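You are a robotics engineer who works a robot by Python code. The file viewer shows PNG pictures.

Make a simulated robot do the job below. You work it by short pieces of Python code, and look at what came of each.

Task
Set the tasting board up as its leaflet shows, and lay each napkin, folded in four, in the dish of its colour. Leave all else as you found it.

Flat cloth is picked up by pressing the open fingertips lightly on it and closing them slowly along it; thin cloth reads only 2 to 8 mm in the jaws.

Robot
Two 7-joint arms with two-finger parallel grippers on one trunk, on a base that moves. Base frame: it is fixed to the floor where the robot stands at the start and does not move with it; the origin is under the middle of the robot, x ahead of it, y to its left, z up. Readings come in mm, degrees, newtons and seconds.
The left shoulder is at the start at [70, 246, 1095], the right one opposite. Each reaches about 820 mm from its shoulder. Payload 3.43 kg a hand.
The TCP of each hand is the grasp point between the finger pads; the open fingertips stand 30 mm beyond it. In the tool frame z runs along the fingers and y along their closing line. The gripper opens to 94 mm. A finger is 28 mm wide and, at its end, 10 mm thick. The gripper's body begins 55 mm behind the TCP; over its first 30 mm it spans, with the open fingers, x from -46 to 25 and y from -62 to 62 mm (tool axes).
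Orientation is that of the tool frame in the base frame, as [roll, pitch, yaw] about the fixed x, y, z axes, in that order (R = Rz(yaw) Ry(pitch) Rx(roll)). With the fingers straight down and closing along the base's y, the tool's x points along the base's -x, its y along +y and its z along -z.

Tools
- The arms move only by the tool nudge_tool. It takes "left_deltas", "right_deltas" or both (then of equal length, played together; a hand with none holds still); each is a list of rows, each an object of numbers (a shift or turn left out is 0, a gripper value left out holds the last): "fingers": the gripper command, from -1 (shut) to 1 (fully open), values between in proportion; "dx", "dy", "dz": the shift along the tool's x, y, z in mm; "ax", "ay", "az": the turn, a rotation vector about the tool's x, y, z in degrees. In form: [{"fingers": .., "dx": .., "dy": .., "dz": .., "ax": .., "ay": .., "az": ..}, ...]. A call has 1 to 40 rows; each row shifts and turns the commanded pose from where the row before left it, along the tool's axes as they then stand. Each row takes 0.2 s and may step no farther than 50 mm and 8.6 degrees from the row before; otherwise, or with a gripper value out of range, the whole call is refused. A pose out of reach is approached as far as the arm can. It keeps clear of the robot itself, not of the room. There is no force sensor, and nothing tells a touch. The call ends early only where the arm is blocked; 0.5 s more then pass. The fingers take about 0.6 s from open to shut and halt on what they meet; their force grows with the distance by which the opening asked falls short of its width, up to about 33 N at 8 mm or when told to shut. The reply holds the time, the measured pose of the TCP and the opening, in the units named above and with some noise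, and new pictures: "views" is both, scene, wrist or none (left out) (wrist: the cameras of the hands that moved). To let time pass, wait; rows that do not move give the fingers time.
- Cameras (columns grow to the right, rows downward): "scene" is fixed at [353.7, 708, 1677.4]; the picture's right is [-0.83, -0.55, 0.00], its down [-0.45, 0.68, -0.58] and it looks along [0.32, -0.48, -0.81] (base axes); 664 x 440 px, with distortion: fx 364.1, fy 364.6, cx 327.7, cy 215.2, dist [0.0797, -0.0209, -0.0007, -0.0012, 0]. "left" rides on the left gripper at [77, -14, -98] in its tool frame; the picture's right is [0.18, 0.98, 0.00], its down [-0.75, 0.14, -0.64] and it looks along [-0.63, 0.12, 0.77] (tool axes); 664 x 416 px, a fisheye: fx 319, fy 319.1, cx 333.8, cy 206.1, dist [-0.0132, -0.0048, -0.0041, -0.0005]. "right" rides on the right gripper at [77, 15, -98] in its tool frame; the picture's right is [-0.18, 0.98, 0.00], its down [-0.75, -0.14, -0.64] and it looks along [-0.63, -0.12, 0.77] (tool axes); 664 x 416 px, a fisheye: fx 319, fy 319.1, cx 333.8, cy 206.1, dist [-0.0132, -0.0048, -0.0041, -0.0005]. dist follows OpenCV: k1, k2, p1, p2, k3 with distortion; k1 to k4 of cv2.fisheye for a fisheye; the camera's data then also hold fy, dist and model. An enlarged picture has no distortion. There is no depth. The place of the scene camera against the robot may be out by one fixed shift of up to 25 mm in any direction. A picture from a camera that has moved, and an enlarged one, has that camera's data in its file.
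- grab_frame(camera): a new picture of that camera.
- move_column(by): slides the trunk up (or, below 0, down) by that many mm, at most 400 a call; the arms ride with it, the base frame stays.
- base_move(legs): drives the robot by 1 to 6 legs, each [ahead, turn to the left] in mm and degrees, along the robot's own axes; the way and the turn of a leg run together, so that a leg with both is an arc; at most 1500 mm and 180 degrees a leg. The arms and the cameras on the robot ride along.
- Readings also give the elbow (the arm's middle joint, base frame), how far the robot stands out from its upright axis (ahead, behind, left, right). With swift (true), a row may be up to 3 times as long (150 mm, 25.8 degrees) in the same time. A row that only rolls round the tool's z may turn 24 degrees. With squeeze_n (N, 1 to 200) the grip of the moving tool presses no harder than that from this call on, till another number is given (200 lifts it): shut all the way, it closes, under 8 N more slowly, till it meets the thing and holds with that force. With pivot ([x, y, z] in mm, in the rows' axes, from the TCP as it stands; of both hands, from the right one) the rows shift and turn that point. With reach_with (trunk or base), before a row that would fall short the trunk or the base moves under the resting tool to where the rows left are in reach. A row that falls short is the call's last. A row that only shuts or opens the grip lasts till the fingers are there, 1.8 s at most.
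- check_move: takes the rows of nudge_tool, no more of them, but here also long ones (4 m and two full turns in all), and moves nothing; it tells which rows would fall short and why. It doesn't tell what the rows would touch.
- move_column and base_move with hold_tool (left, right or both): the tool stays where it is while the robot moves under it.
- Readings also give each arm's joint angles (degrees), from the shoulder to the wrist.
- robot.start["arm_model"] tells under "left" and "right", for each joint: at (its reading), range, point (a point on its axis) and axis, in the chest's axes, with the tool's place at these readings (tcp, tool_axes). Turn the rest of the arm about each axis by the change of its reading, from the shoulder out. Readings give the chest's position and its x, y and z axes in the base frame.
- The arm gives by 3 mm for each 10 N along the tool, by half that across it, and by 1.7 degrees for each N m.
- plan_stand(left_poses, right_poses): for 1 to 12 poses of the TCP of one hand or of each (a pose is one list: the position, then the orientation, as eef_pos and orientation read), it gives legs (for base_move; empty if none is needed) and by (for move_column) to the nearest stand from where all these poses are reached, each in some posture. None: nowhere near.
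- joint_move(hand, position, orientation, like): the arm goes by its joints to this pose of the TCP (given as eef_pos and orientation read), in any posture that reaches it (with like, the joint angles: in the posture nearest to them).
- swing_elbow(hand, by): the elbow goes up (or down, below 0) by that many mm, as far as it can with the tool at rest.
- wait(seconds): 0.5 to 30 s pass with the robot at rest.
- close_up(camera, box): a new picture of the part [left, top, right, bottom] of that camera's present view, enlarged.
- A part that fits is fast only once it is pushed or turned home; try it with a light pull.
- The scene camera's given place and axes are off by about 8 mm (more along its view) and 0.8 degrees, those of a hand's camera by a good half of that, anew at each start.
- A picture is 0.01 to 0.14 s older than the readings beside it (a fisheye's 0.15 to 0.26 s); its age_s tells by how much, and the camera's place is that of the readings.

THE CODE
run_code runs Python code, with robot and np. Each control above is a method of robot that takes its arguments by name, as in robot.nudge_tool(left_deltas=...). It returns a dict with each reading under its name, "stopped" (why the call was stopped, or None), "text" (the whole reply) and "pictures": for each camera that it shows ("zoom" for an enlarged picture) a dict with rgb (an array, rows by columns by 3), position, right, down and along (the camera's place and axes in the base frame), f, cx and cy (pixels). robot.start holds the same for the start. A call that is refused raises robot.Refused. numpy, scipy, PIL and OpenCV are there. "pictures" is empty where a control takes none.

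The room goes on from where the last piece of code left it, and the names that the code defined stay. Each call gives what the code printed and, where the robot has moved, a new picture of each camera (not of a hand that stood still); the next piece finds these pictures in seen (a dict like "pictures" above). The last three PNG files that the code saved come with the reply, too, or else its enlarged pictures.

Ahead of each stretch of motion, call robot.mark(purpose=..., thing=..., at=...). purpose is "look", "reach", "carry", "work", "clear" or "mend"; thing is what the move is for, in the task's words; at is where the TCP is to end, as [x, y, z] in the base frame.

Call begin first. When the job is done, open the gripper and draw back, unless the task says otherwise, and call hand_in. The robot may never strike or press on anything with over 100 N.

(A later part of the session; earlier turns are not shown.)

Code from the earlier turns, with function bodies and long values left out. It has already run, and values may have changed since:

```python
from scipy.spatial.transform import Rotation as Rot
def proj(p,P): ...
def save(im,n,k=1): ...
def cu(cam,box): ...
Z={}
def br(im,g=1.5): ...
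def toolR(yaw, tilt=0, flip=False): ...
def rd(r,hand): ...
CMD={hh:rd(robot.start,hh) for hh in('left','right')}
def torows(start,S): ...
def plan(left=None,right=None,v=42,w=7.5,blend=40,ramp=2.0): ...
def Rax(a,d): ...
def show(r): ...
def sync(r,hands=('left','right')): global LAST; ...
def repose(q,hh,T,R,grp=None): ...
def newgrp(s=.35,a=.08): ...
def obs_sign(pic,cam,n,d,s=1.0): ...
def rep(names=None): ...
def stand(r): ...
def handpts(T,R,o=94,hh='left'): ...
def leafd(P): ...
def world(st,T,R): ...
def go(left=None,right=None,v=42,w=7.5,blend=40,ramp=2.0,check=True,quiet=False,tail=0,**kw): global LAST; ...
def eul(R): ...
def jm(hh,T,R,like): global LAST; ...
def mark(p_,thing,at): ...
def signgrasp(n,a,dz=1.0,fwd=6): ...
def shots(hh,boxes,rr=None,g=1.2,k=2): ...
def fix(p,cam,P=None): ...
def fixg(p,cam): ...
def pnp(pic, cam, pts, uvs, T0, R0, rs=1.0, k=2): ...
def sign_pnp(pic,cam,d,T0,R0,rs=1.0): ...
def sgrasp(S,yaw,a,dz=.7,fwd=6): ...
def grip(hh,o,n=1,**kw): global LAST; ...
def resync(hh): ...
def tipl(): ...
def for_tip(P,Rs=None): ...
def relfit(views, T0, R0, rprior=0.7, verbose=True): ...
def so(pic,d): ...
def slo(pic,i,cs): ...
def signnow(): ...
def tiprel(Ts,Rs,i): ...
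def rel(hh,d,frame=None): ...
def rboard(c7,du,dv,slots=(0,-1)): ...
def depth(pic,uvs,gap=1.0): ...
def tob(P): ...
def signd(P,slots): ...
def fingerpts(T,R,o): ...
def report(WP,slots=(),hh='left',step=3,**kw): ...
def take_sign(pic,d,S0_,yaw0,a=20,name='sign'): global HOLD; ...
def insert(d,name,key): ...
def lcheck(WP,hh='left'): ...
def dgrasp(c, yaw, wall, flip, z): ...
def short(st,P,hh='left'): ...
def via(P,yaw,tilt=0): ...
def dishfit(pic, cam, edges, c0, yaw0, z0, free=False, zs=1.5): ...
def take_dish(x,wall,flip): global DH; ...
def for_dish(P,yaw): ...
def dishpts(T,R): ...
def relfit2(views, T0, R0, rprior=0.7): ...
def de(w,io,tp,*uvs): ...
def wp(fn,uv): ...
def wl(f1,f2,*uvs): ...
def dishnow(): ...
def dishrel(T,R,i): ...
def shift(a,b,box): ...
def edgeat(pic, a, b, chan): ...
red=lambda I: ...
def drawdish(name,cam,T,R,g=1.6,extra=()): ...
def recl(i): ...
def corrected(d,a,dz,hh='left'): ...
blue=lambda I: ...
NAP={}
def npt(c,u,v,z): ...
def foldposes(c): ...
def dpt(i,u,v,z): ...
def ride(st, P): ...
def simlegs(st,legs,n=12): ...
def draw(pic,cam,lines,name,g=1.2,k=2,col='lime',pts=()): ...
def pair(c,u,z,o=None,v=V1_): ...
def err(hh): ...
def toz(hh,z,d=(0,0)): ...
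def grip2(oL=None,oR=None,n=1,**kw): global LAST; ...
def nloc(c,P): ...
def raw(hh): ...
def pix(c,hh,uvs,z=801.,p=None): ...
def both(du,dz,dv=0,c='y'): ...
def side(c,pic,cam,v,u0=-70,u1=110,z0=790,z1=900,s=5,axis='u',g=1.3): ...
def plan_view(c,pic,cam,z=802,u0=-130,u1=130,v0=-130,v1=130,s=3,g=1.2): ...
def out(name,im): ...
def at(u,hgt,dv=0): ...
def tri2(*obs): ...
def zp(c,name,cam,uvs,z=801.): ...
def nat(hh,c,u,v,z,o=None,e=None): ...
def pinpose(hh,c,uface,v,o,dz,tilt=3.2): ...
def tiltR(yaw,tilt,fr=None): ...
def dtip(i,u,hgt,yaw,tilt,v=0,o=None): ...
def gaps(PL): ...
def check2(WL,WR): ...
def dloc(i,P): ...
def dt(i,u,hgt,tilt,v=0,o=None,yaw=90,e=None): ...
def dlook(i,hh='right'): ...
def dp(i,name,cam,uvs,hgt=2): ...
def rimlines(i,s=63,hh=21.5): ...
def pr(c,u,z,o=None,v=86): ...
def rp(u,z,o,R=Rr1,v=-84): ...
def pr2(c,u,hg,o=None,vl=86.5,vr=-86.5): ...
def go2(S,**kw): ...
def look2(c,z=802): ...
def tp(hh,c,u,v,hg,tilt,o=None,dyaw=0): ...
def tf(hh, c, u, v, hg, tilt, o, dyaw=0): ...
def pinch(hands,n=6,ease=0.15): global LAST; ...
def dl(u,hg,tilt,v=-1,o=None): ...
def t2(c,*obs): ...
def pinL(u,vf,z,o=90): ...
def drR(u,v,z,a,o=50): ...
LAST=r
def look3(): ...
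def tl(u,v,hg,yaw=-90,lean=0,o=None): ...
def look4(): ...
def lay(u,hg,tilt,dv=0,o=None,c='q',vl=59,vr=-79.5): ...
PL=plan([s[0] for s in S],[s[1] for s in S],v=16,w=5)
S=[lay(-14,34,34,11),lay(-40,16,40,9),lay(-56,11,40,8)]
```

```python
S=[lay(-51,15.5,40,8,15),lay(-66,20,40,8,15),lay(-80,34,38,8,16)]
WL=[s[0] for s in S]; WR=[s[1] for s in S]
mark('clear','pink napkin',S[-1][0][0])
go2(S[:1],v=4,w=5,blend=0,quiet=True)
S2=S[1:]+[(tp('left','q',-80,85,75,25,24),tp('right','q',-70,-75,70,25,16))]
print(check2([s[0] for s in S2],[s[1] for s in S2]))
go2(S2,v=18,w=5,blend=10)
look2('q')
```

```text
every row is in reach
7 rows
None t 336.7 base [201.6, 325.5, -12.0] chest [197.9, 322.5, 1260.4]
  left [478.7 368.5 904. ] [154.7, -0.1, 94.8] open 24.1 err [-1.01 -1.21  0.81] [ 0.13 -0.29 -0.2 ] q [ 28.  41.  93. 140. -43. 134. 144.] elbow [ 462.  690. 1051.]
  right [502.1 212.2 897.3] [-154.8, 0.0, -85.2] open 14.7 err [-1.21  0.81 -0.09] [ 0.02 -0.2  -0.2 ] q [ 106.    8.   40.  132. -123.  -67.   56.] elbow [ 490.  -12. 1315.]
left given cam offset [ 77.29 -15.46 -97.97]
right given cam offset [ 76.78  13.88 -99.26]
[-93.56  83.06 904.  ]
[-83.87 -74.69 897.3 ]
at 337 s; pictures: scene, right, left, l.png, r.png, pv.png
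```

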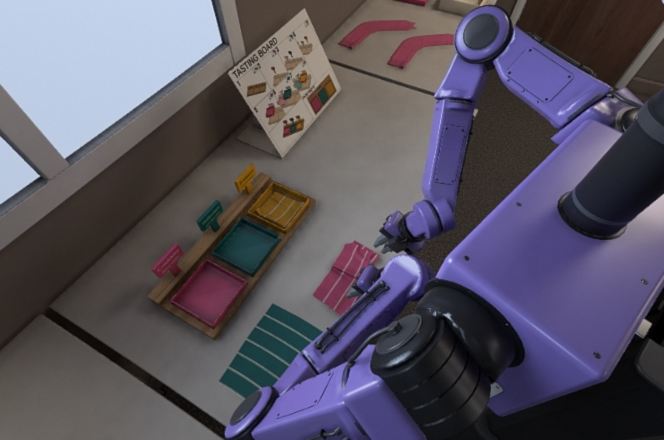

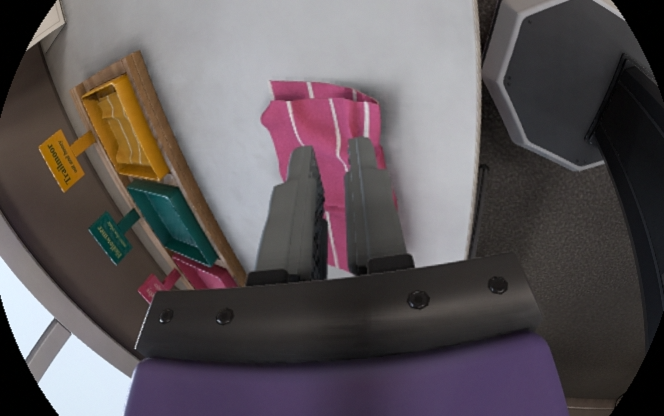

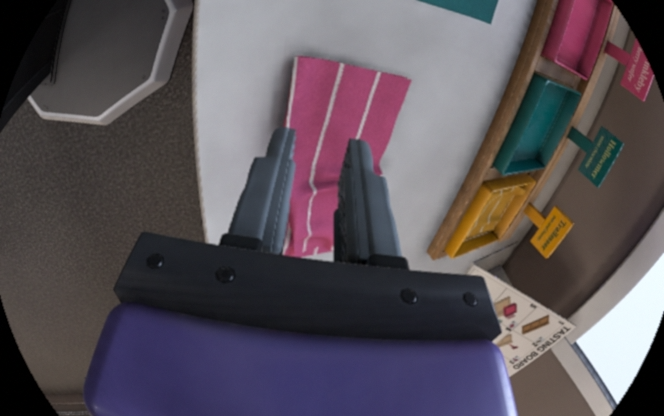

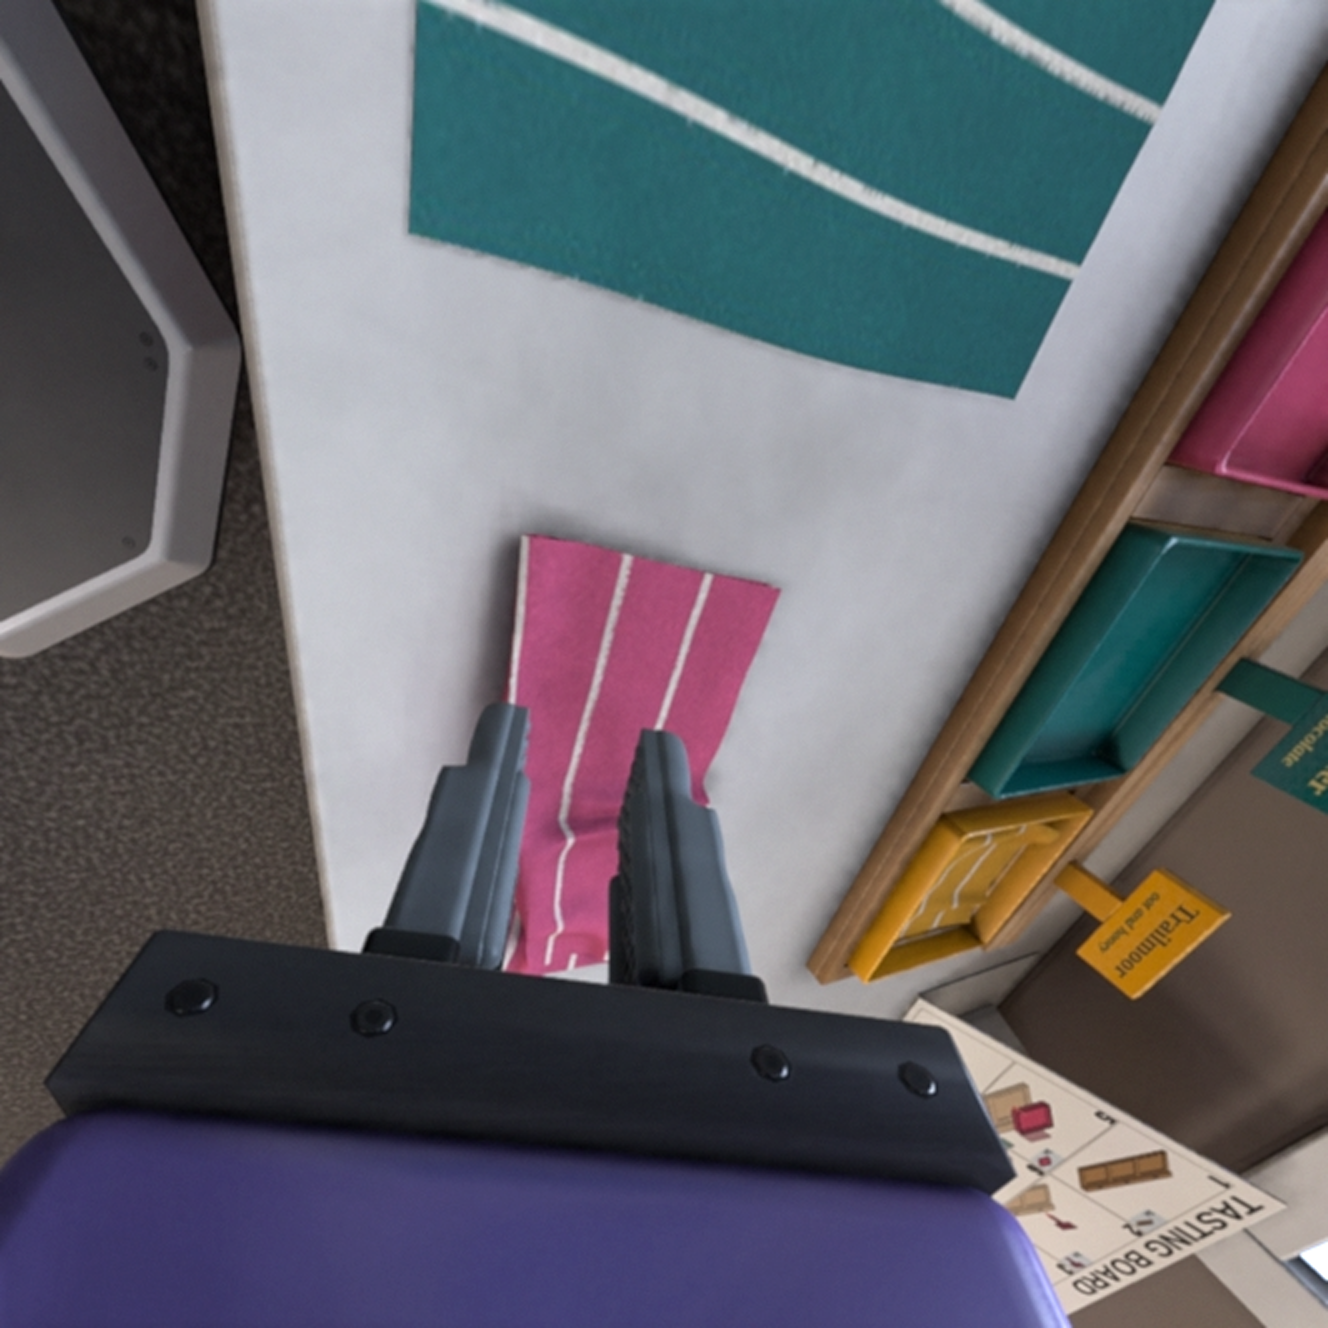

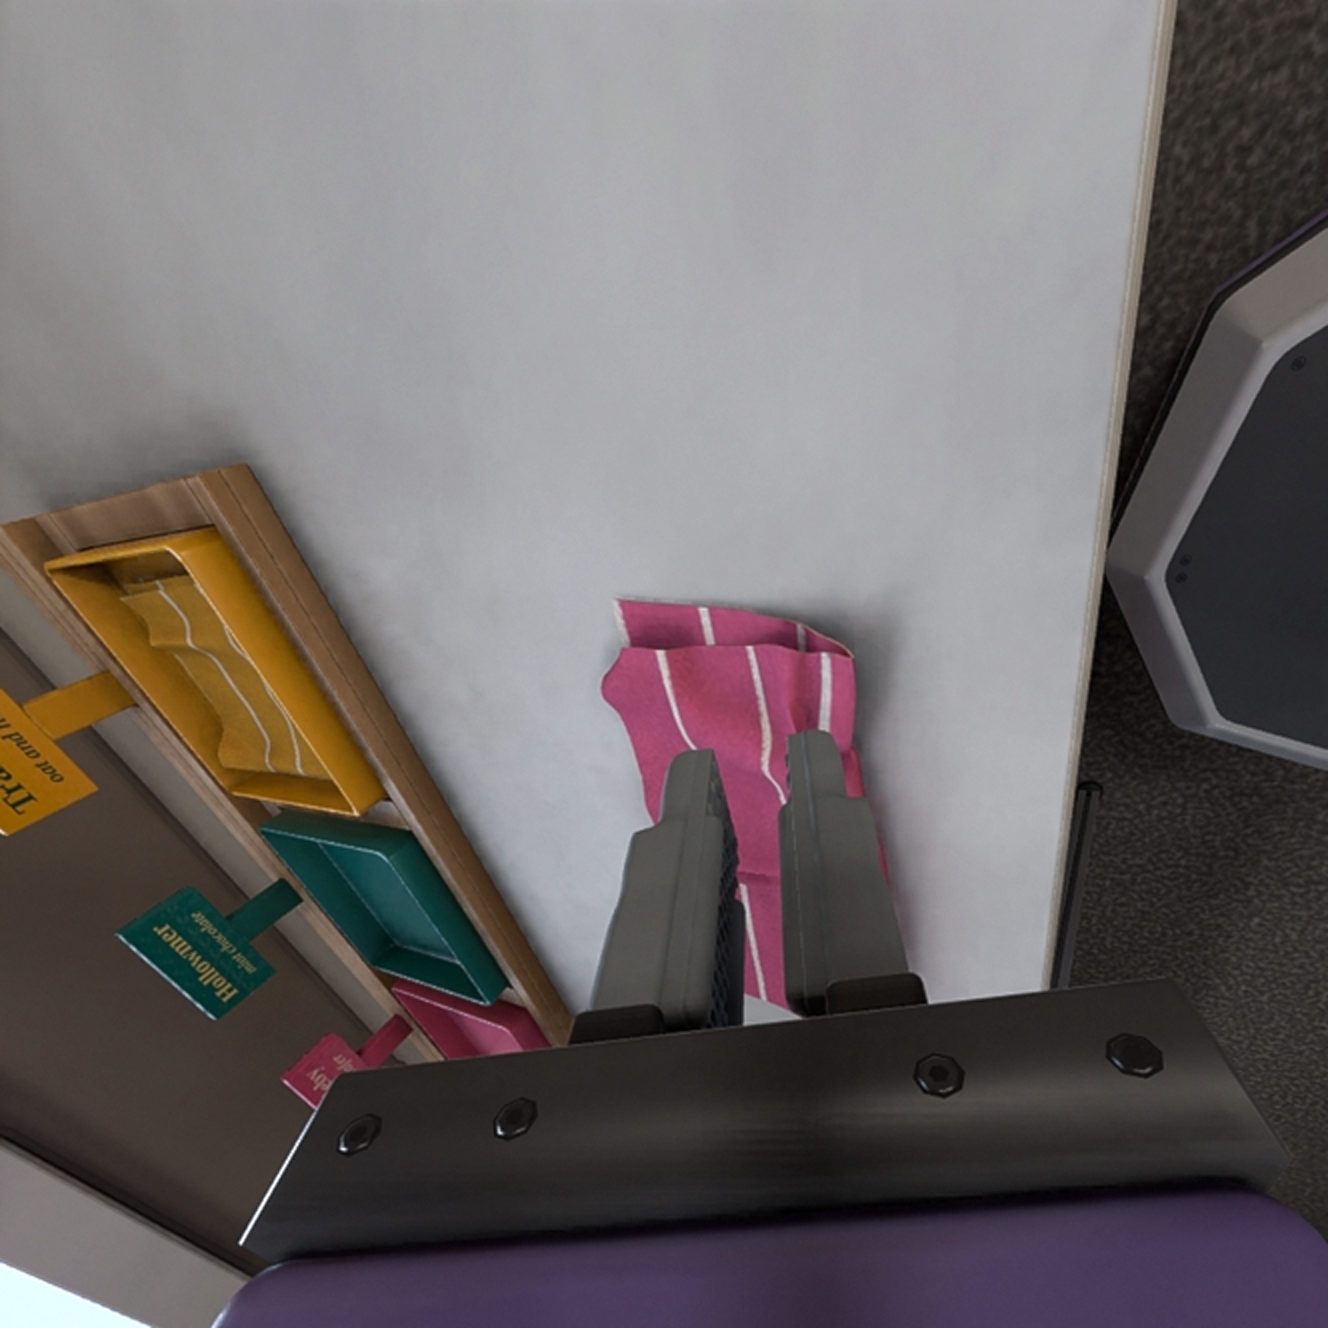

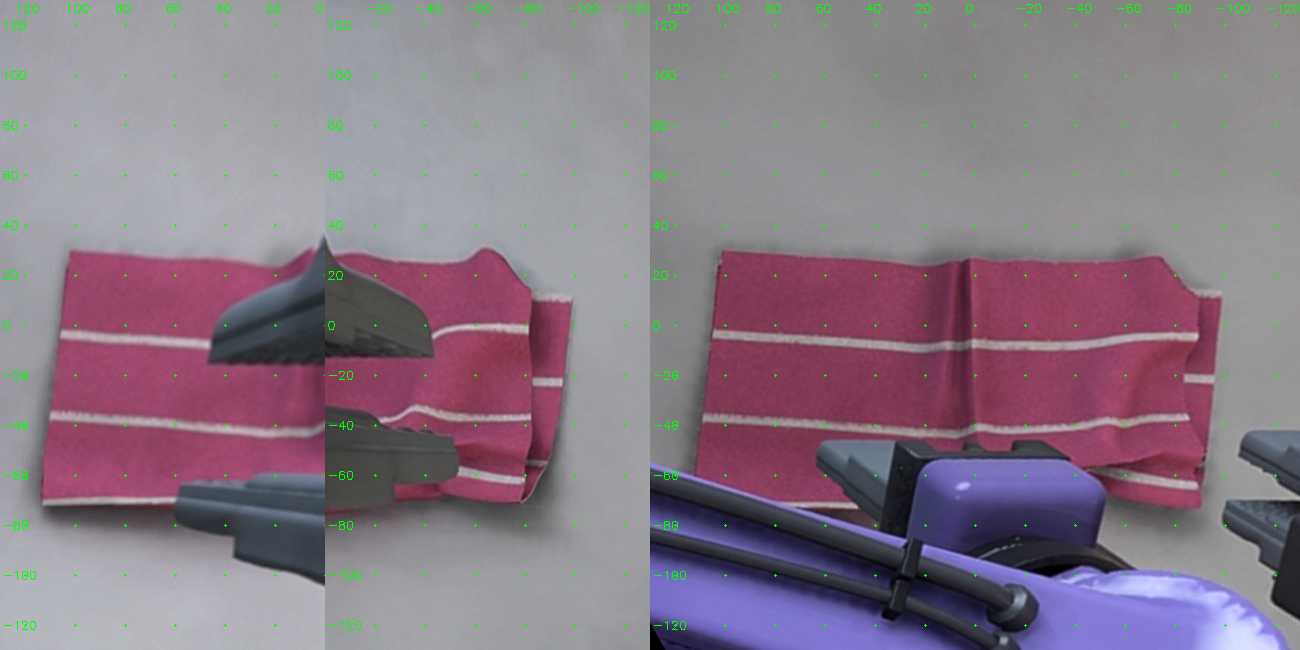

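```python
NAP['s']=(npt('q',-22,6,0)[:2],0.5)
eL=np.array([-0.5,0.,0.5])
def sp(u,v,z,o=None,yaw=180,c='s'): return (npt(c,u,v,z)-eL,toolR(NAP[c][1]+yaw),o)
WL=[(npt('q',-55,55,915),tiltR(-135,10,5),36),sp(0,0,885,46),sp(0,0,862,46)]
WR=[tp('right','q',-55,-150,110,15,16),tp('right','q',-30,-215,140,0,16)]
PL=plan(WL,WR,v=30,w=7.5,blend=25); print(len(PL['left']),gaps(PL))
print(robot.check_move(**{hh+'_deltas':torows(CMD[hh],S) for hh,S in PL.items()})['text'])
print(lcheck([sp(0,0,828),sp(0,0,960)]))
for (T,R,o) in PL['left'][::2]: print(np.round(nloc('q',T)),np.round(Rot.from_matrix(R).as_euler('xyz',degrees=True)),o)
```

```text
16 68
every row is in reach
every row is in reach
[-90.  83. 904.] [156.  -1.  93.] 24.625067054959544
[-80.  75. 907.] [160.  -4.  81.] 27.928992916888568
[-69.  66. 911.] [166.  -6.  67.] 31.500804659514536
[-58.  57. 914.] [171.  -7.  54.] 35.03960278349821
[-48.  45. 909.] [175.  -6.  40.] 38.08325326328435
[-39.  31. 900.] [177.  -4.  26.] 40.87523373835271
[-29.  17. 892.] [179.  -2.  12.] 43.66721421342107
[-22.   6. 871.] [180.   0.   0.] 46.0
at 337 s; pictures: scene
```

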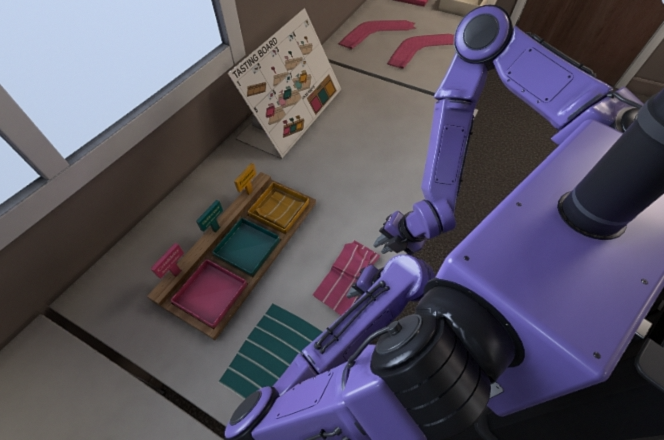

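```python
mark('reach','pink napkin',sp(0,0,829)[0])
go(WL,WR,v=30,w=7.5,blend=25)
shots('left',{'l':[110,0,540,300]},g=1.4)
shots('right',{'r':[150,60,520,300]},g=1.4)
out('pv',plan_view('s',Z['l'],'left',802,u0=-70,u1=70,v0=-120,v1=120,s=5,g=1.4))
print(nloc('s',rd(LAST,'left')[0]))
```

```text
16 rows
None t 340.4 base [201.6, 325.5, -12.0] chest [197.9, 321.7, 1260.9]
  left [556.8 298.5 861.8] [-180.0, -0.1, 0.5] open 45.1 err [-0.4   0.53  0.3 ] [ 0.  -0.1  0. ] q [ 47.  32.  96. 111.  17. 106.  57.] elbow [ 533.  634. 1087.]
  right [567.   76.  970.2] [-180.0, 0.3, -85.0] open 14.7 err [-0.99 -0.52  0.  ] [ 0.3   0.03 -0.  ] q [127.  28.  31. 120. -60. -49. -27.] elbow [ 410.  -98. 1402.]
left given cam offset [ 75.81 -15.44 -97.17]
right given cam offset [ 75.76  12.9  -97.8 ]
[  0.1    0.53 861.8 ]
at 340 s; pictures: scene, right, left, l.png, r.png, pv.png
```

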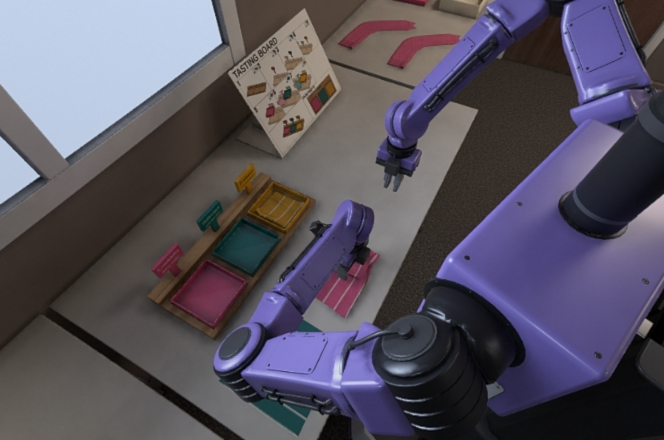

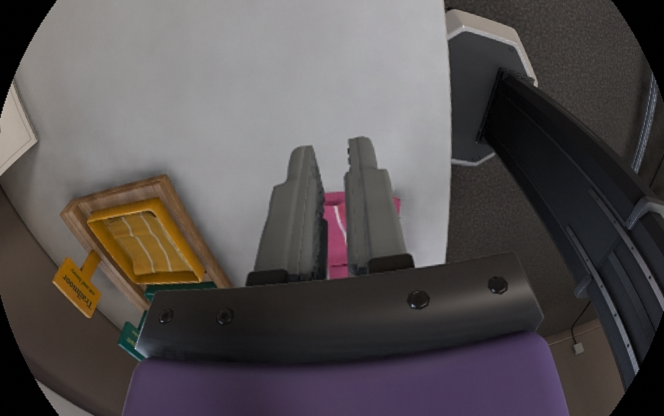

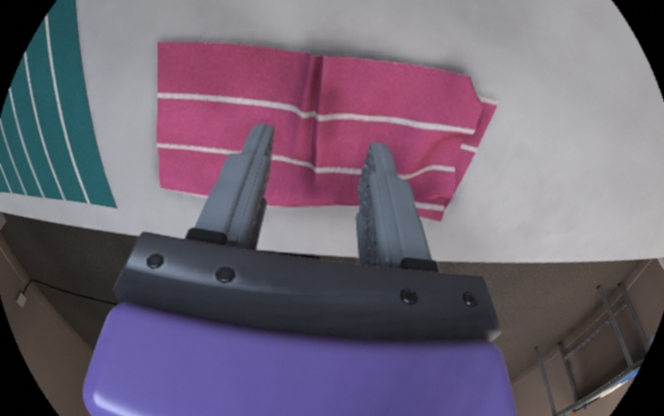

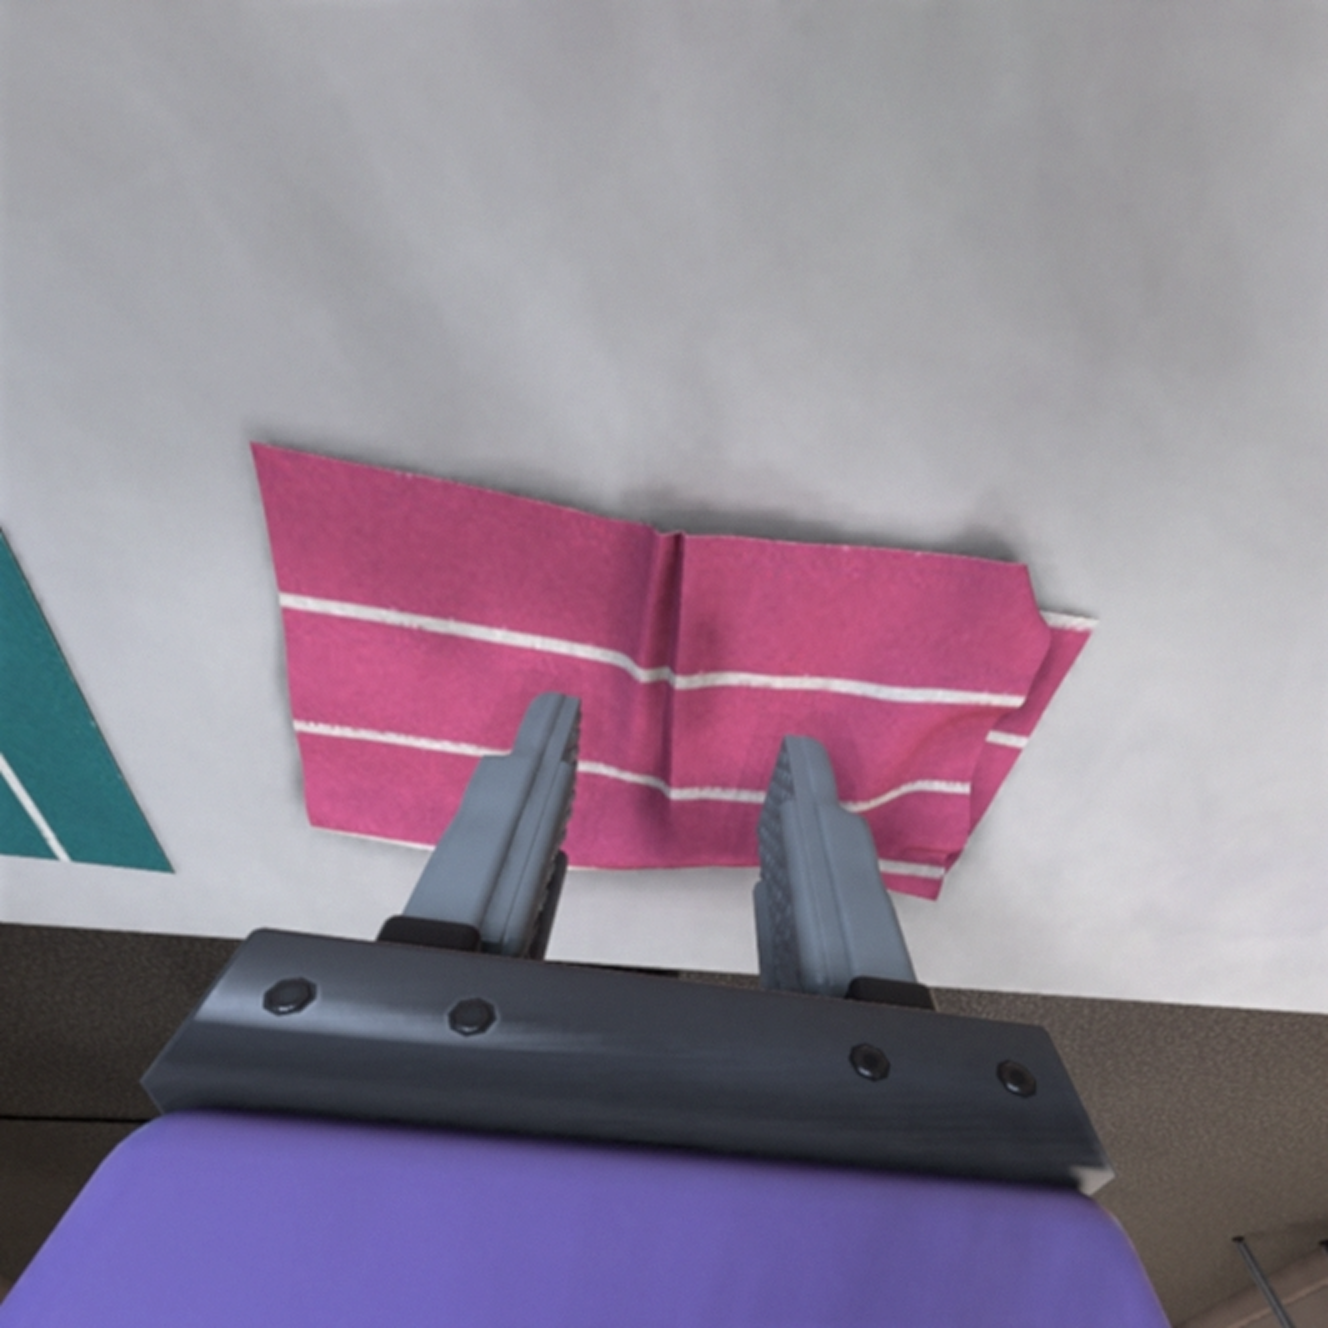

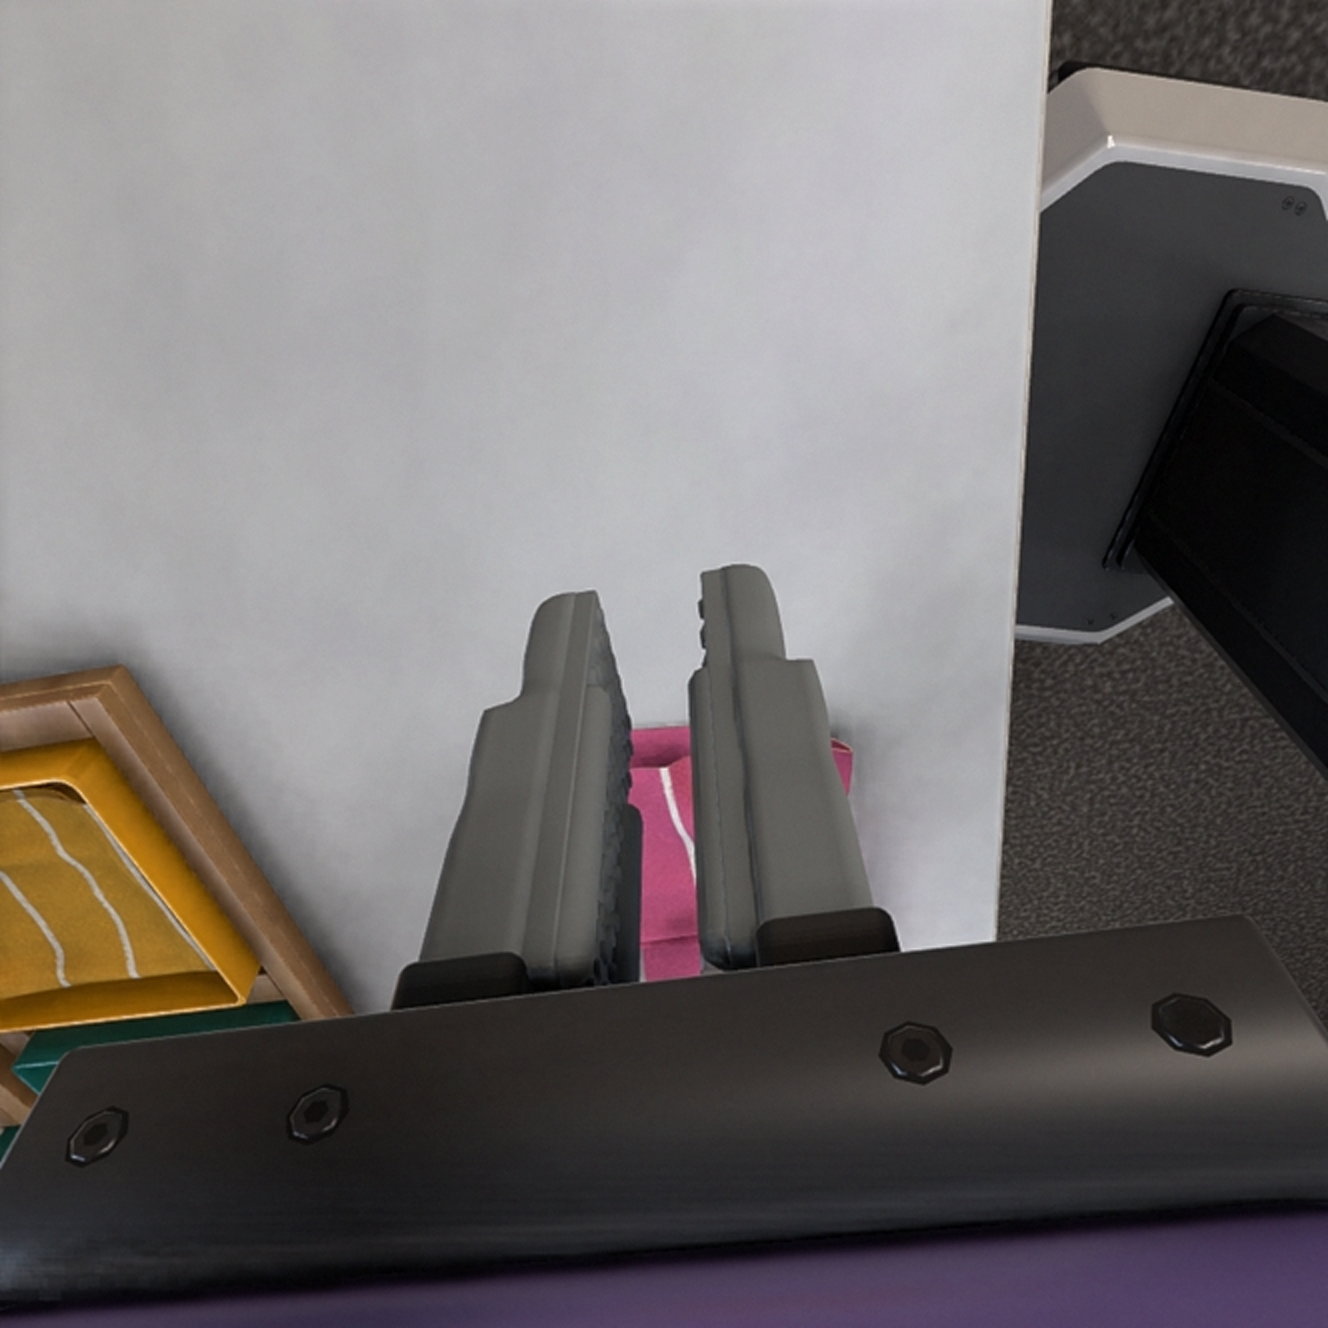

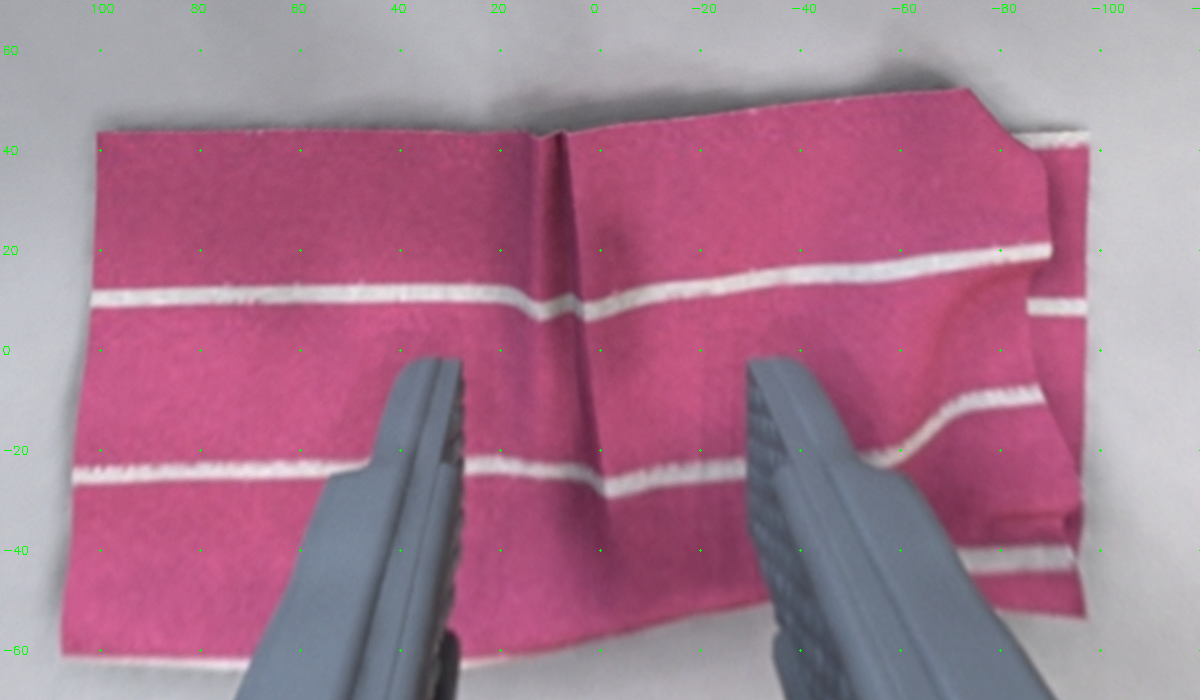

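```python
eL=np.array([-0.4,0.5,0.3])
go([sp(-4,2,840,46),sp(-4,2,828.6,46)],v=8,blend=5)
mark('work','pink napkin',sp(-4,2,830)[0])
pinch(['left'],n=6,ease=0.3)
shots('left',{'l':[200,20,440,240]},g=1.5)
```

```text
6 rows
None t 341.9 base [201.6, 325.5, -12.0] chest [197.8, 322.4, 1260.2]
  left [552.  300.7 831.6] [-180.0, -0.2, 0.5] open 45.1 err [-1.08  1.26  3.3 ] [ 0.  -0.2  0. ] q [ 44.  31.  96. 108.  15. 102.  57.] elbow [ 522.  632. 1071.]
  right [566.7  76.1 970.4] [-179.9, 0.3, -85.0] open 14.7 err [-1.29 -0.42  0.2 ] [ 0.31 -0.07 -0.  ] q [128.  28.  31. 120. -60. -50. -27.] elbow [ 411.  -98. 1400.]
None t 349.2 base [201.6, 325.5, -12.0] chest [198.2, 322.2, 1260.0]
  left [551.9 300.4 831.9] [-179.9, -0.2, 0.3] open 8.6 err [-1.18  0.96  1.8 ] [ 0.1 -0.2 -0.2] q [ 44.  31.  96. 108.  15. 103.  57.] elbow [ 524.  631. 1071.]
  right [566.7  76.1 970.6] [-179.9, 0.3, -85.0] open 14.7 err [-1.29 -0.42  0.4 ] [ 0.31 -0.07 -0.  ] q [128.  28.  31. 120. -60. -50. -27.] elbow [ 409.  -99. 1404.]
left given cam offset [ 75.91 -12.38 -98.01]
at 349 s; pictures: scene, left, l.png
```

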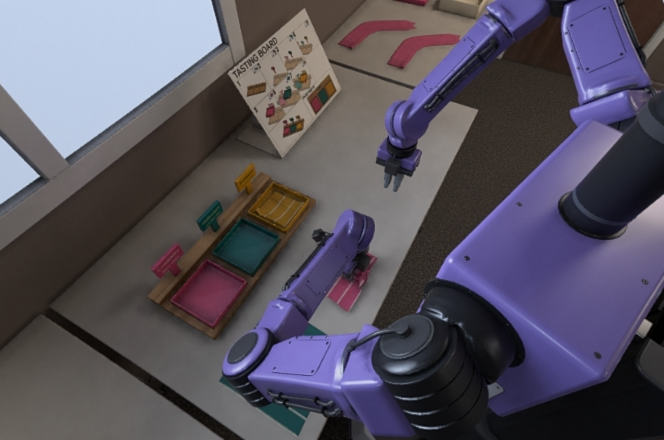

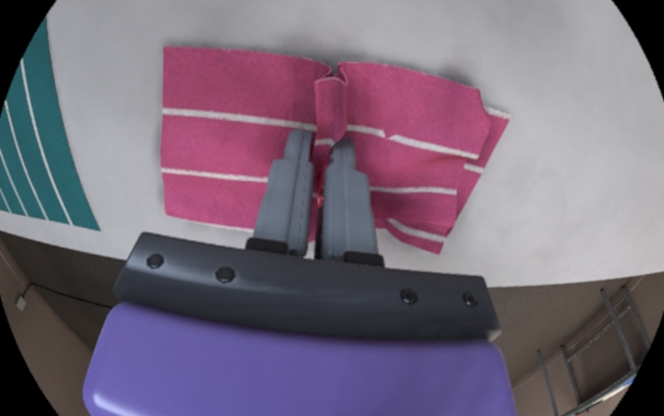

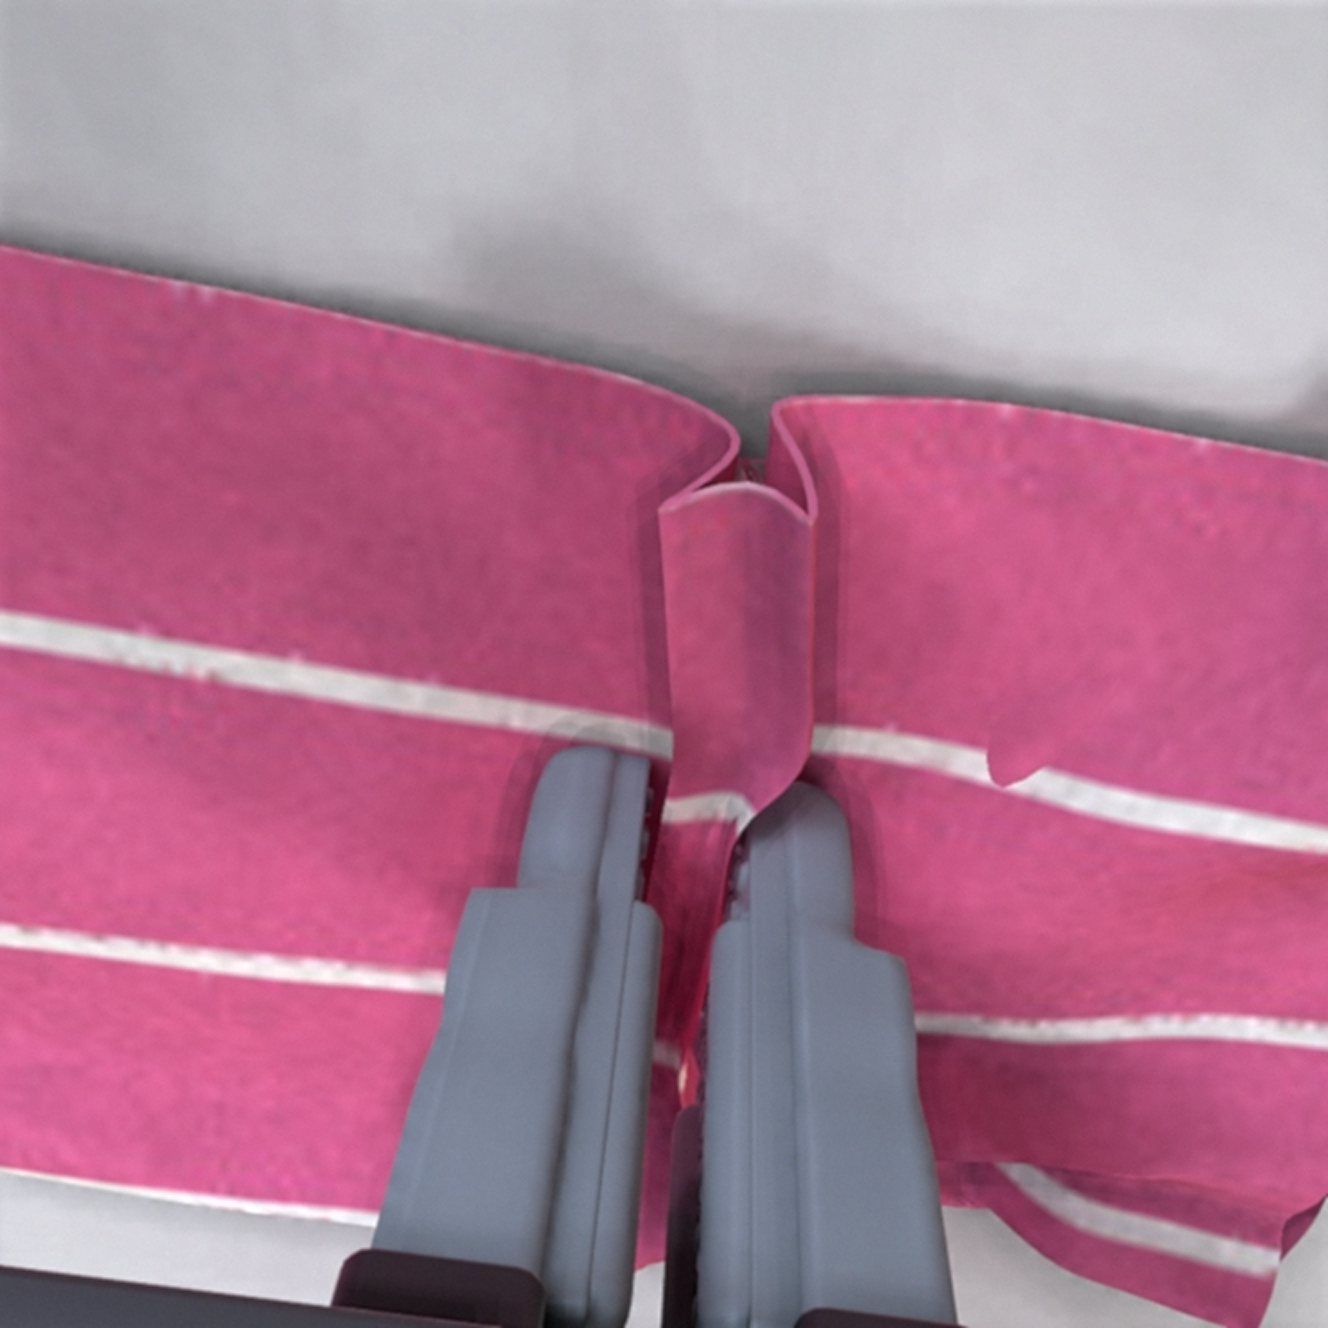

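```python
print(LAST['text'])
shots('left',{'l':[290,50,380,130],'l2':[285,125,355,225]},g=1.7)
u=proj(fix(seen['scene'],'scene'),npt('s',0,0,810)[None])[0]
Z['sc']=cu('scene',[int(u[0]-40),int(u[1]-40),int(u[0]+40),int(u[1]+40)]); save(br(Z['sc']['rgb'],1.6),'sc.png',2)
```

```text
time: 349.2
left_eef_pos: [551.9, 300.4, 831.9]
left_orientation: [-179.9, -0.2, 0.3]
left_opening: 8.6
left_joint angles: [43.7, 30.7, 96.2, 107.9, 14.6, 102.6, 57.3]
left_elbow: [523.7, 631.0, 1070.7]
right_eef_pos: [566.7, 76.1, 970.6]
right_orientation: [-179.9, 0.3, -85.0]
right_opening: 14.7
right_joint angles: [127.6, 27.5, 30.8, 119.9, -59.6, -49.6, -27.2]
right_elbow: [408.7, -98.6, 1403.9]
left joints allow a turn about the tool's z of: [270.0, -170.0]
trunk travel left (down, up): [-840.0, 0.0]
robot x, y, heading: [201.6, 325.5, -12.0]
stands out: [466.0, 272.0, 431.0, 441.0]
chest position: [198.2, 322.2, 1260.0]
chest axes: [[0.978, -0.2085, 0.0002], [0.2085, 0.978, 0.0], [-0.0002, 0.0, 1.0]]
left given cam offset [ 75.91 -12.38 -98.01]
at 349 s; pictures: l.png, l2.png, sc.png
```

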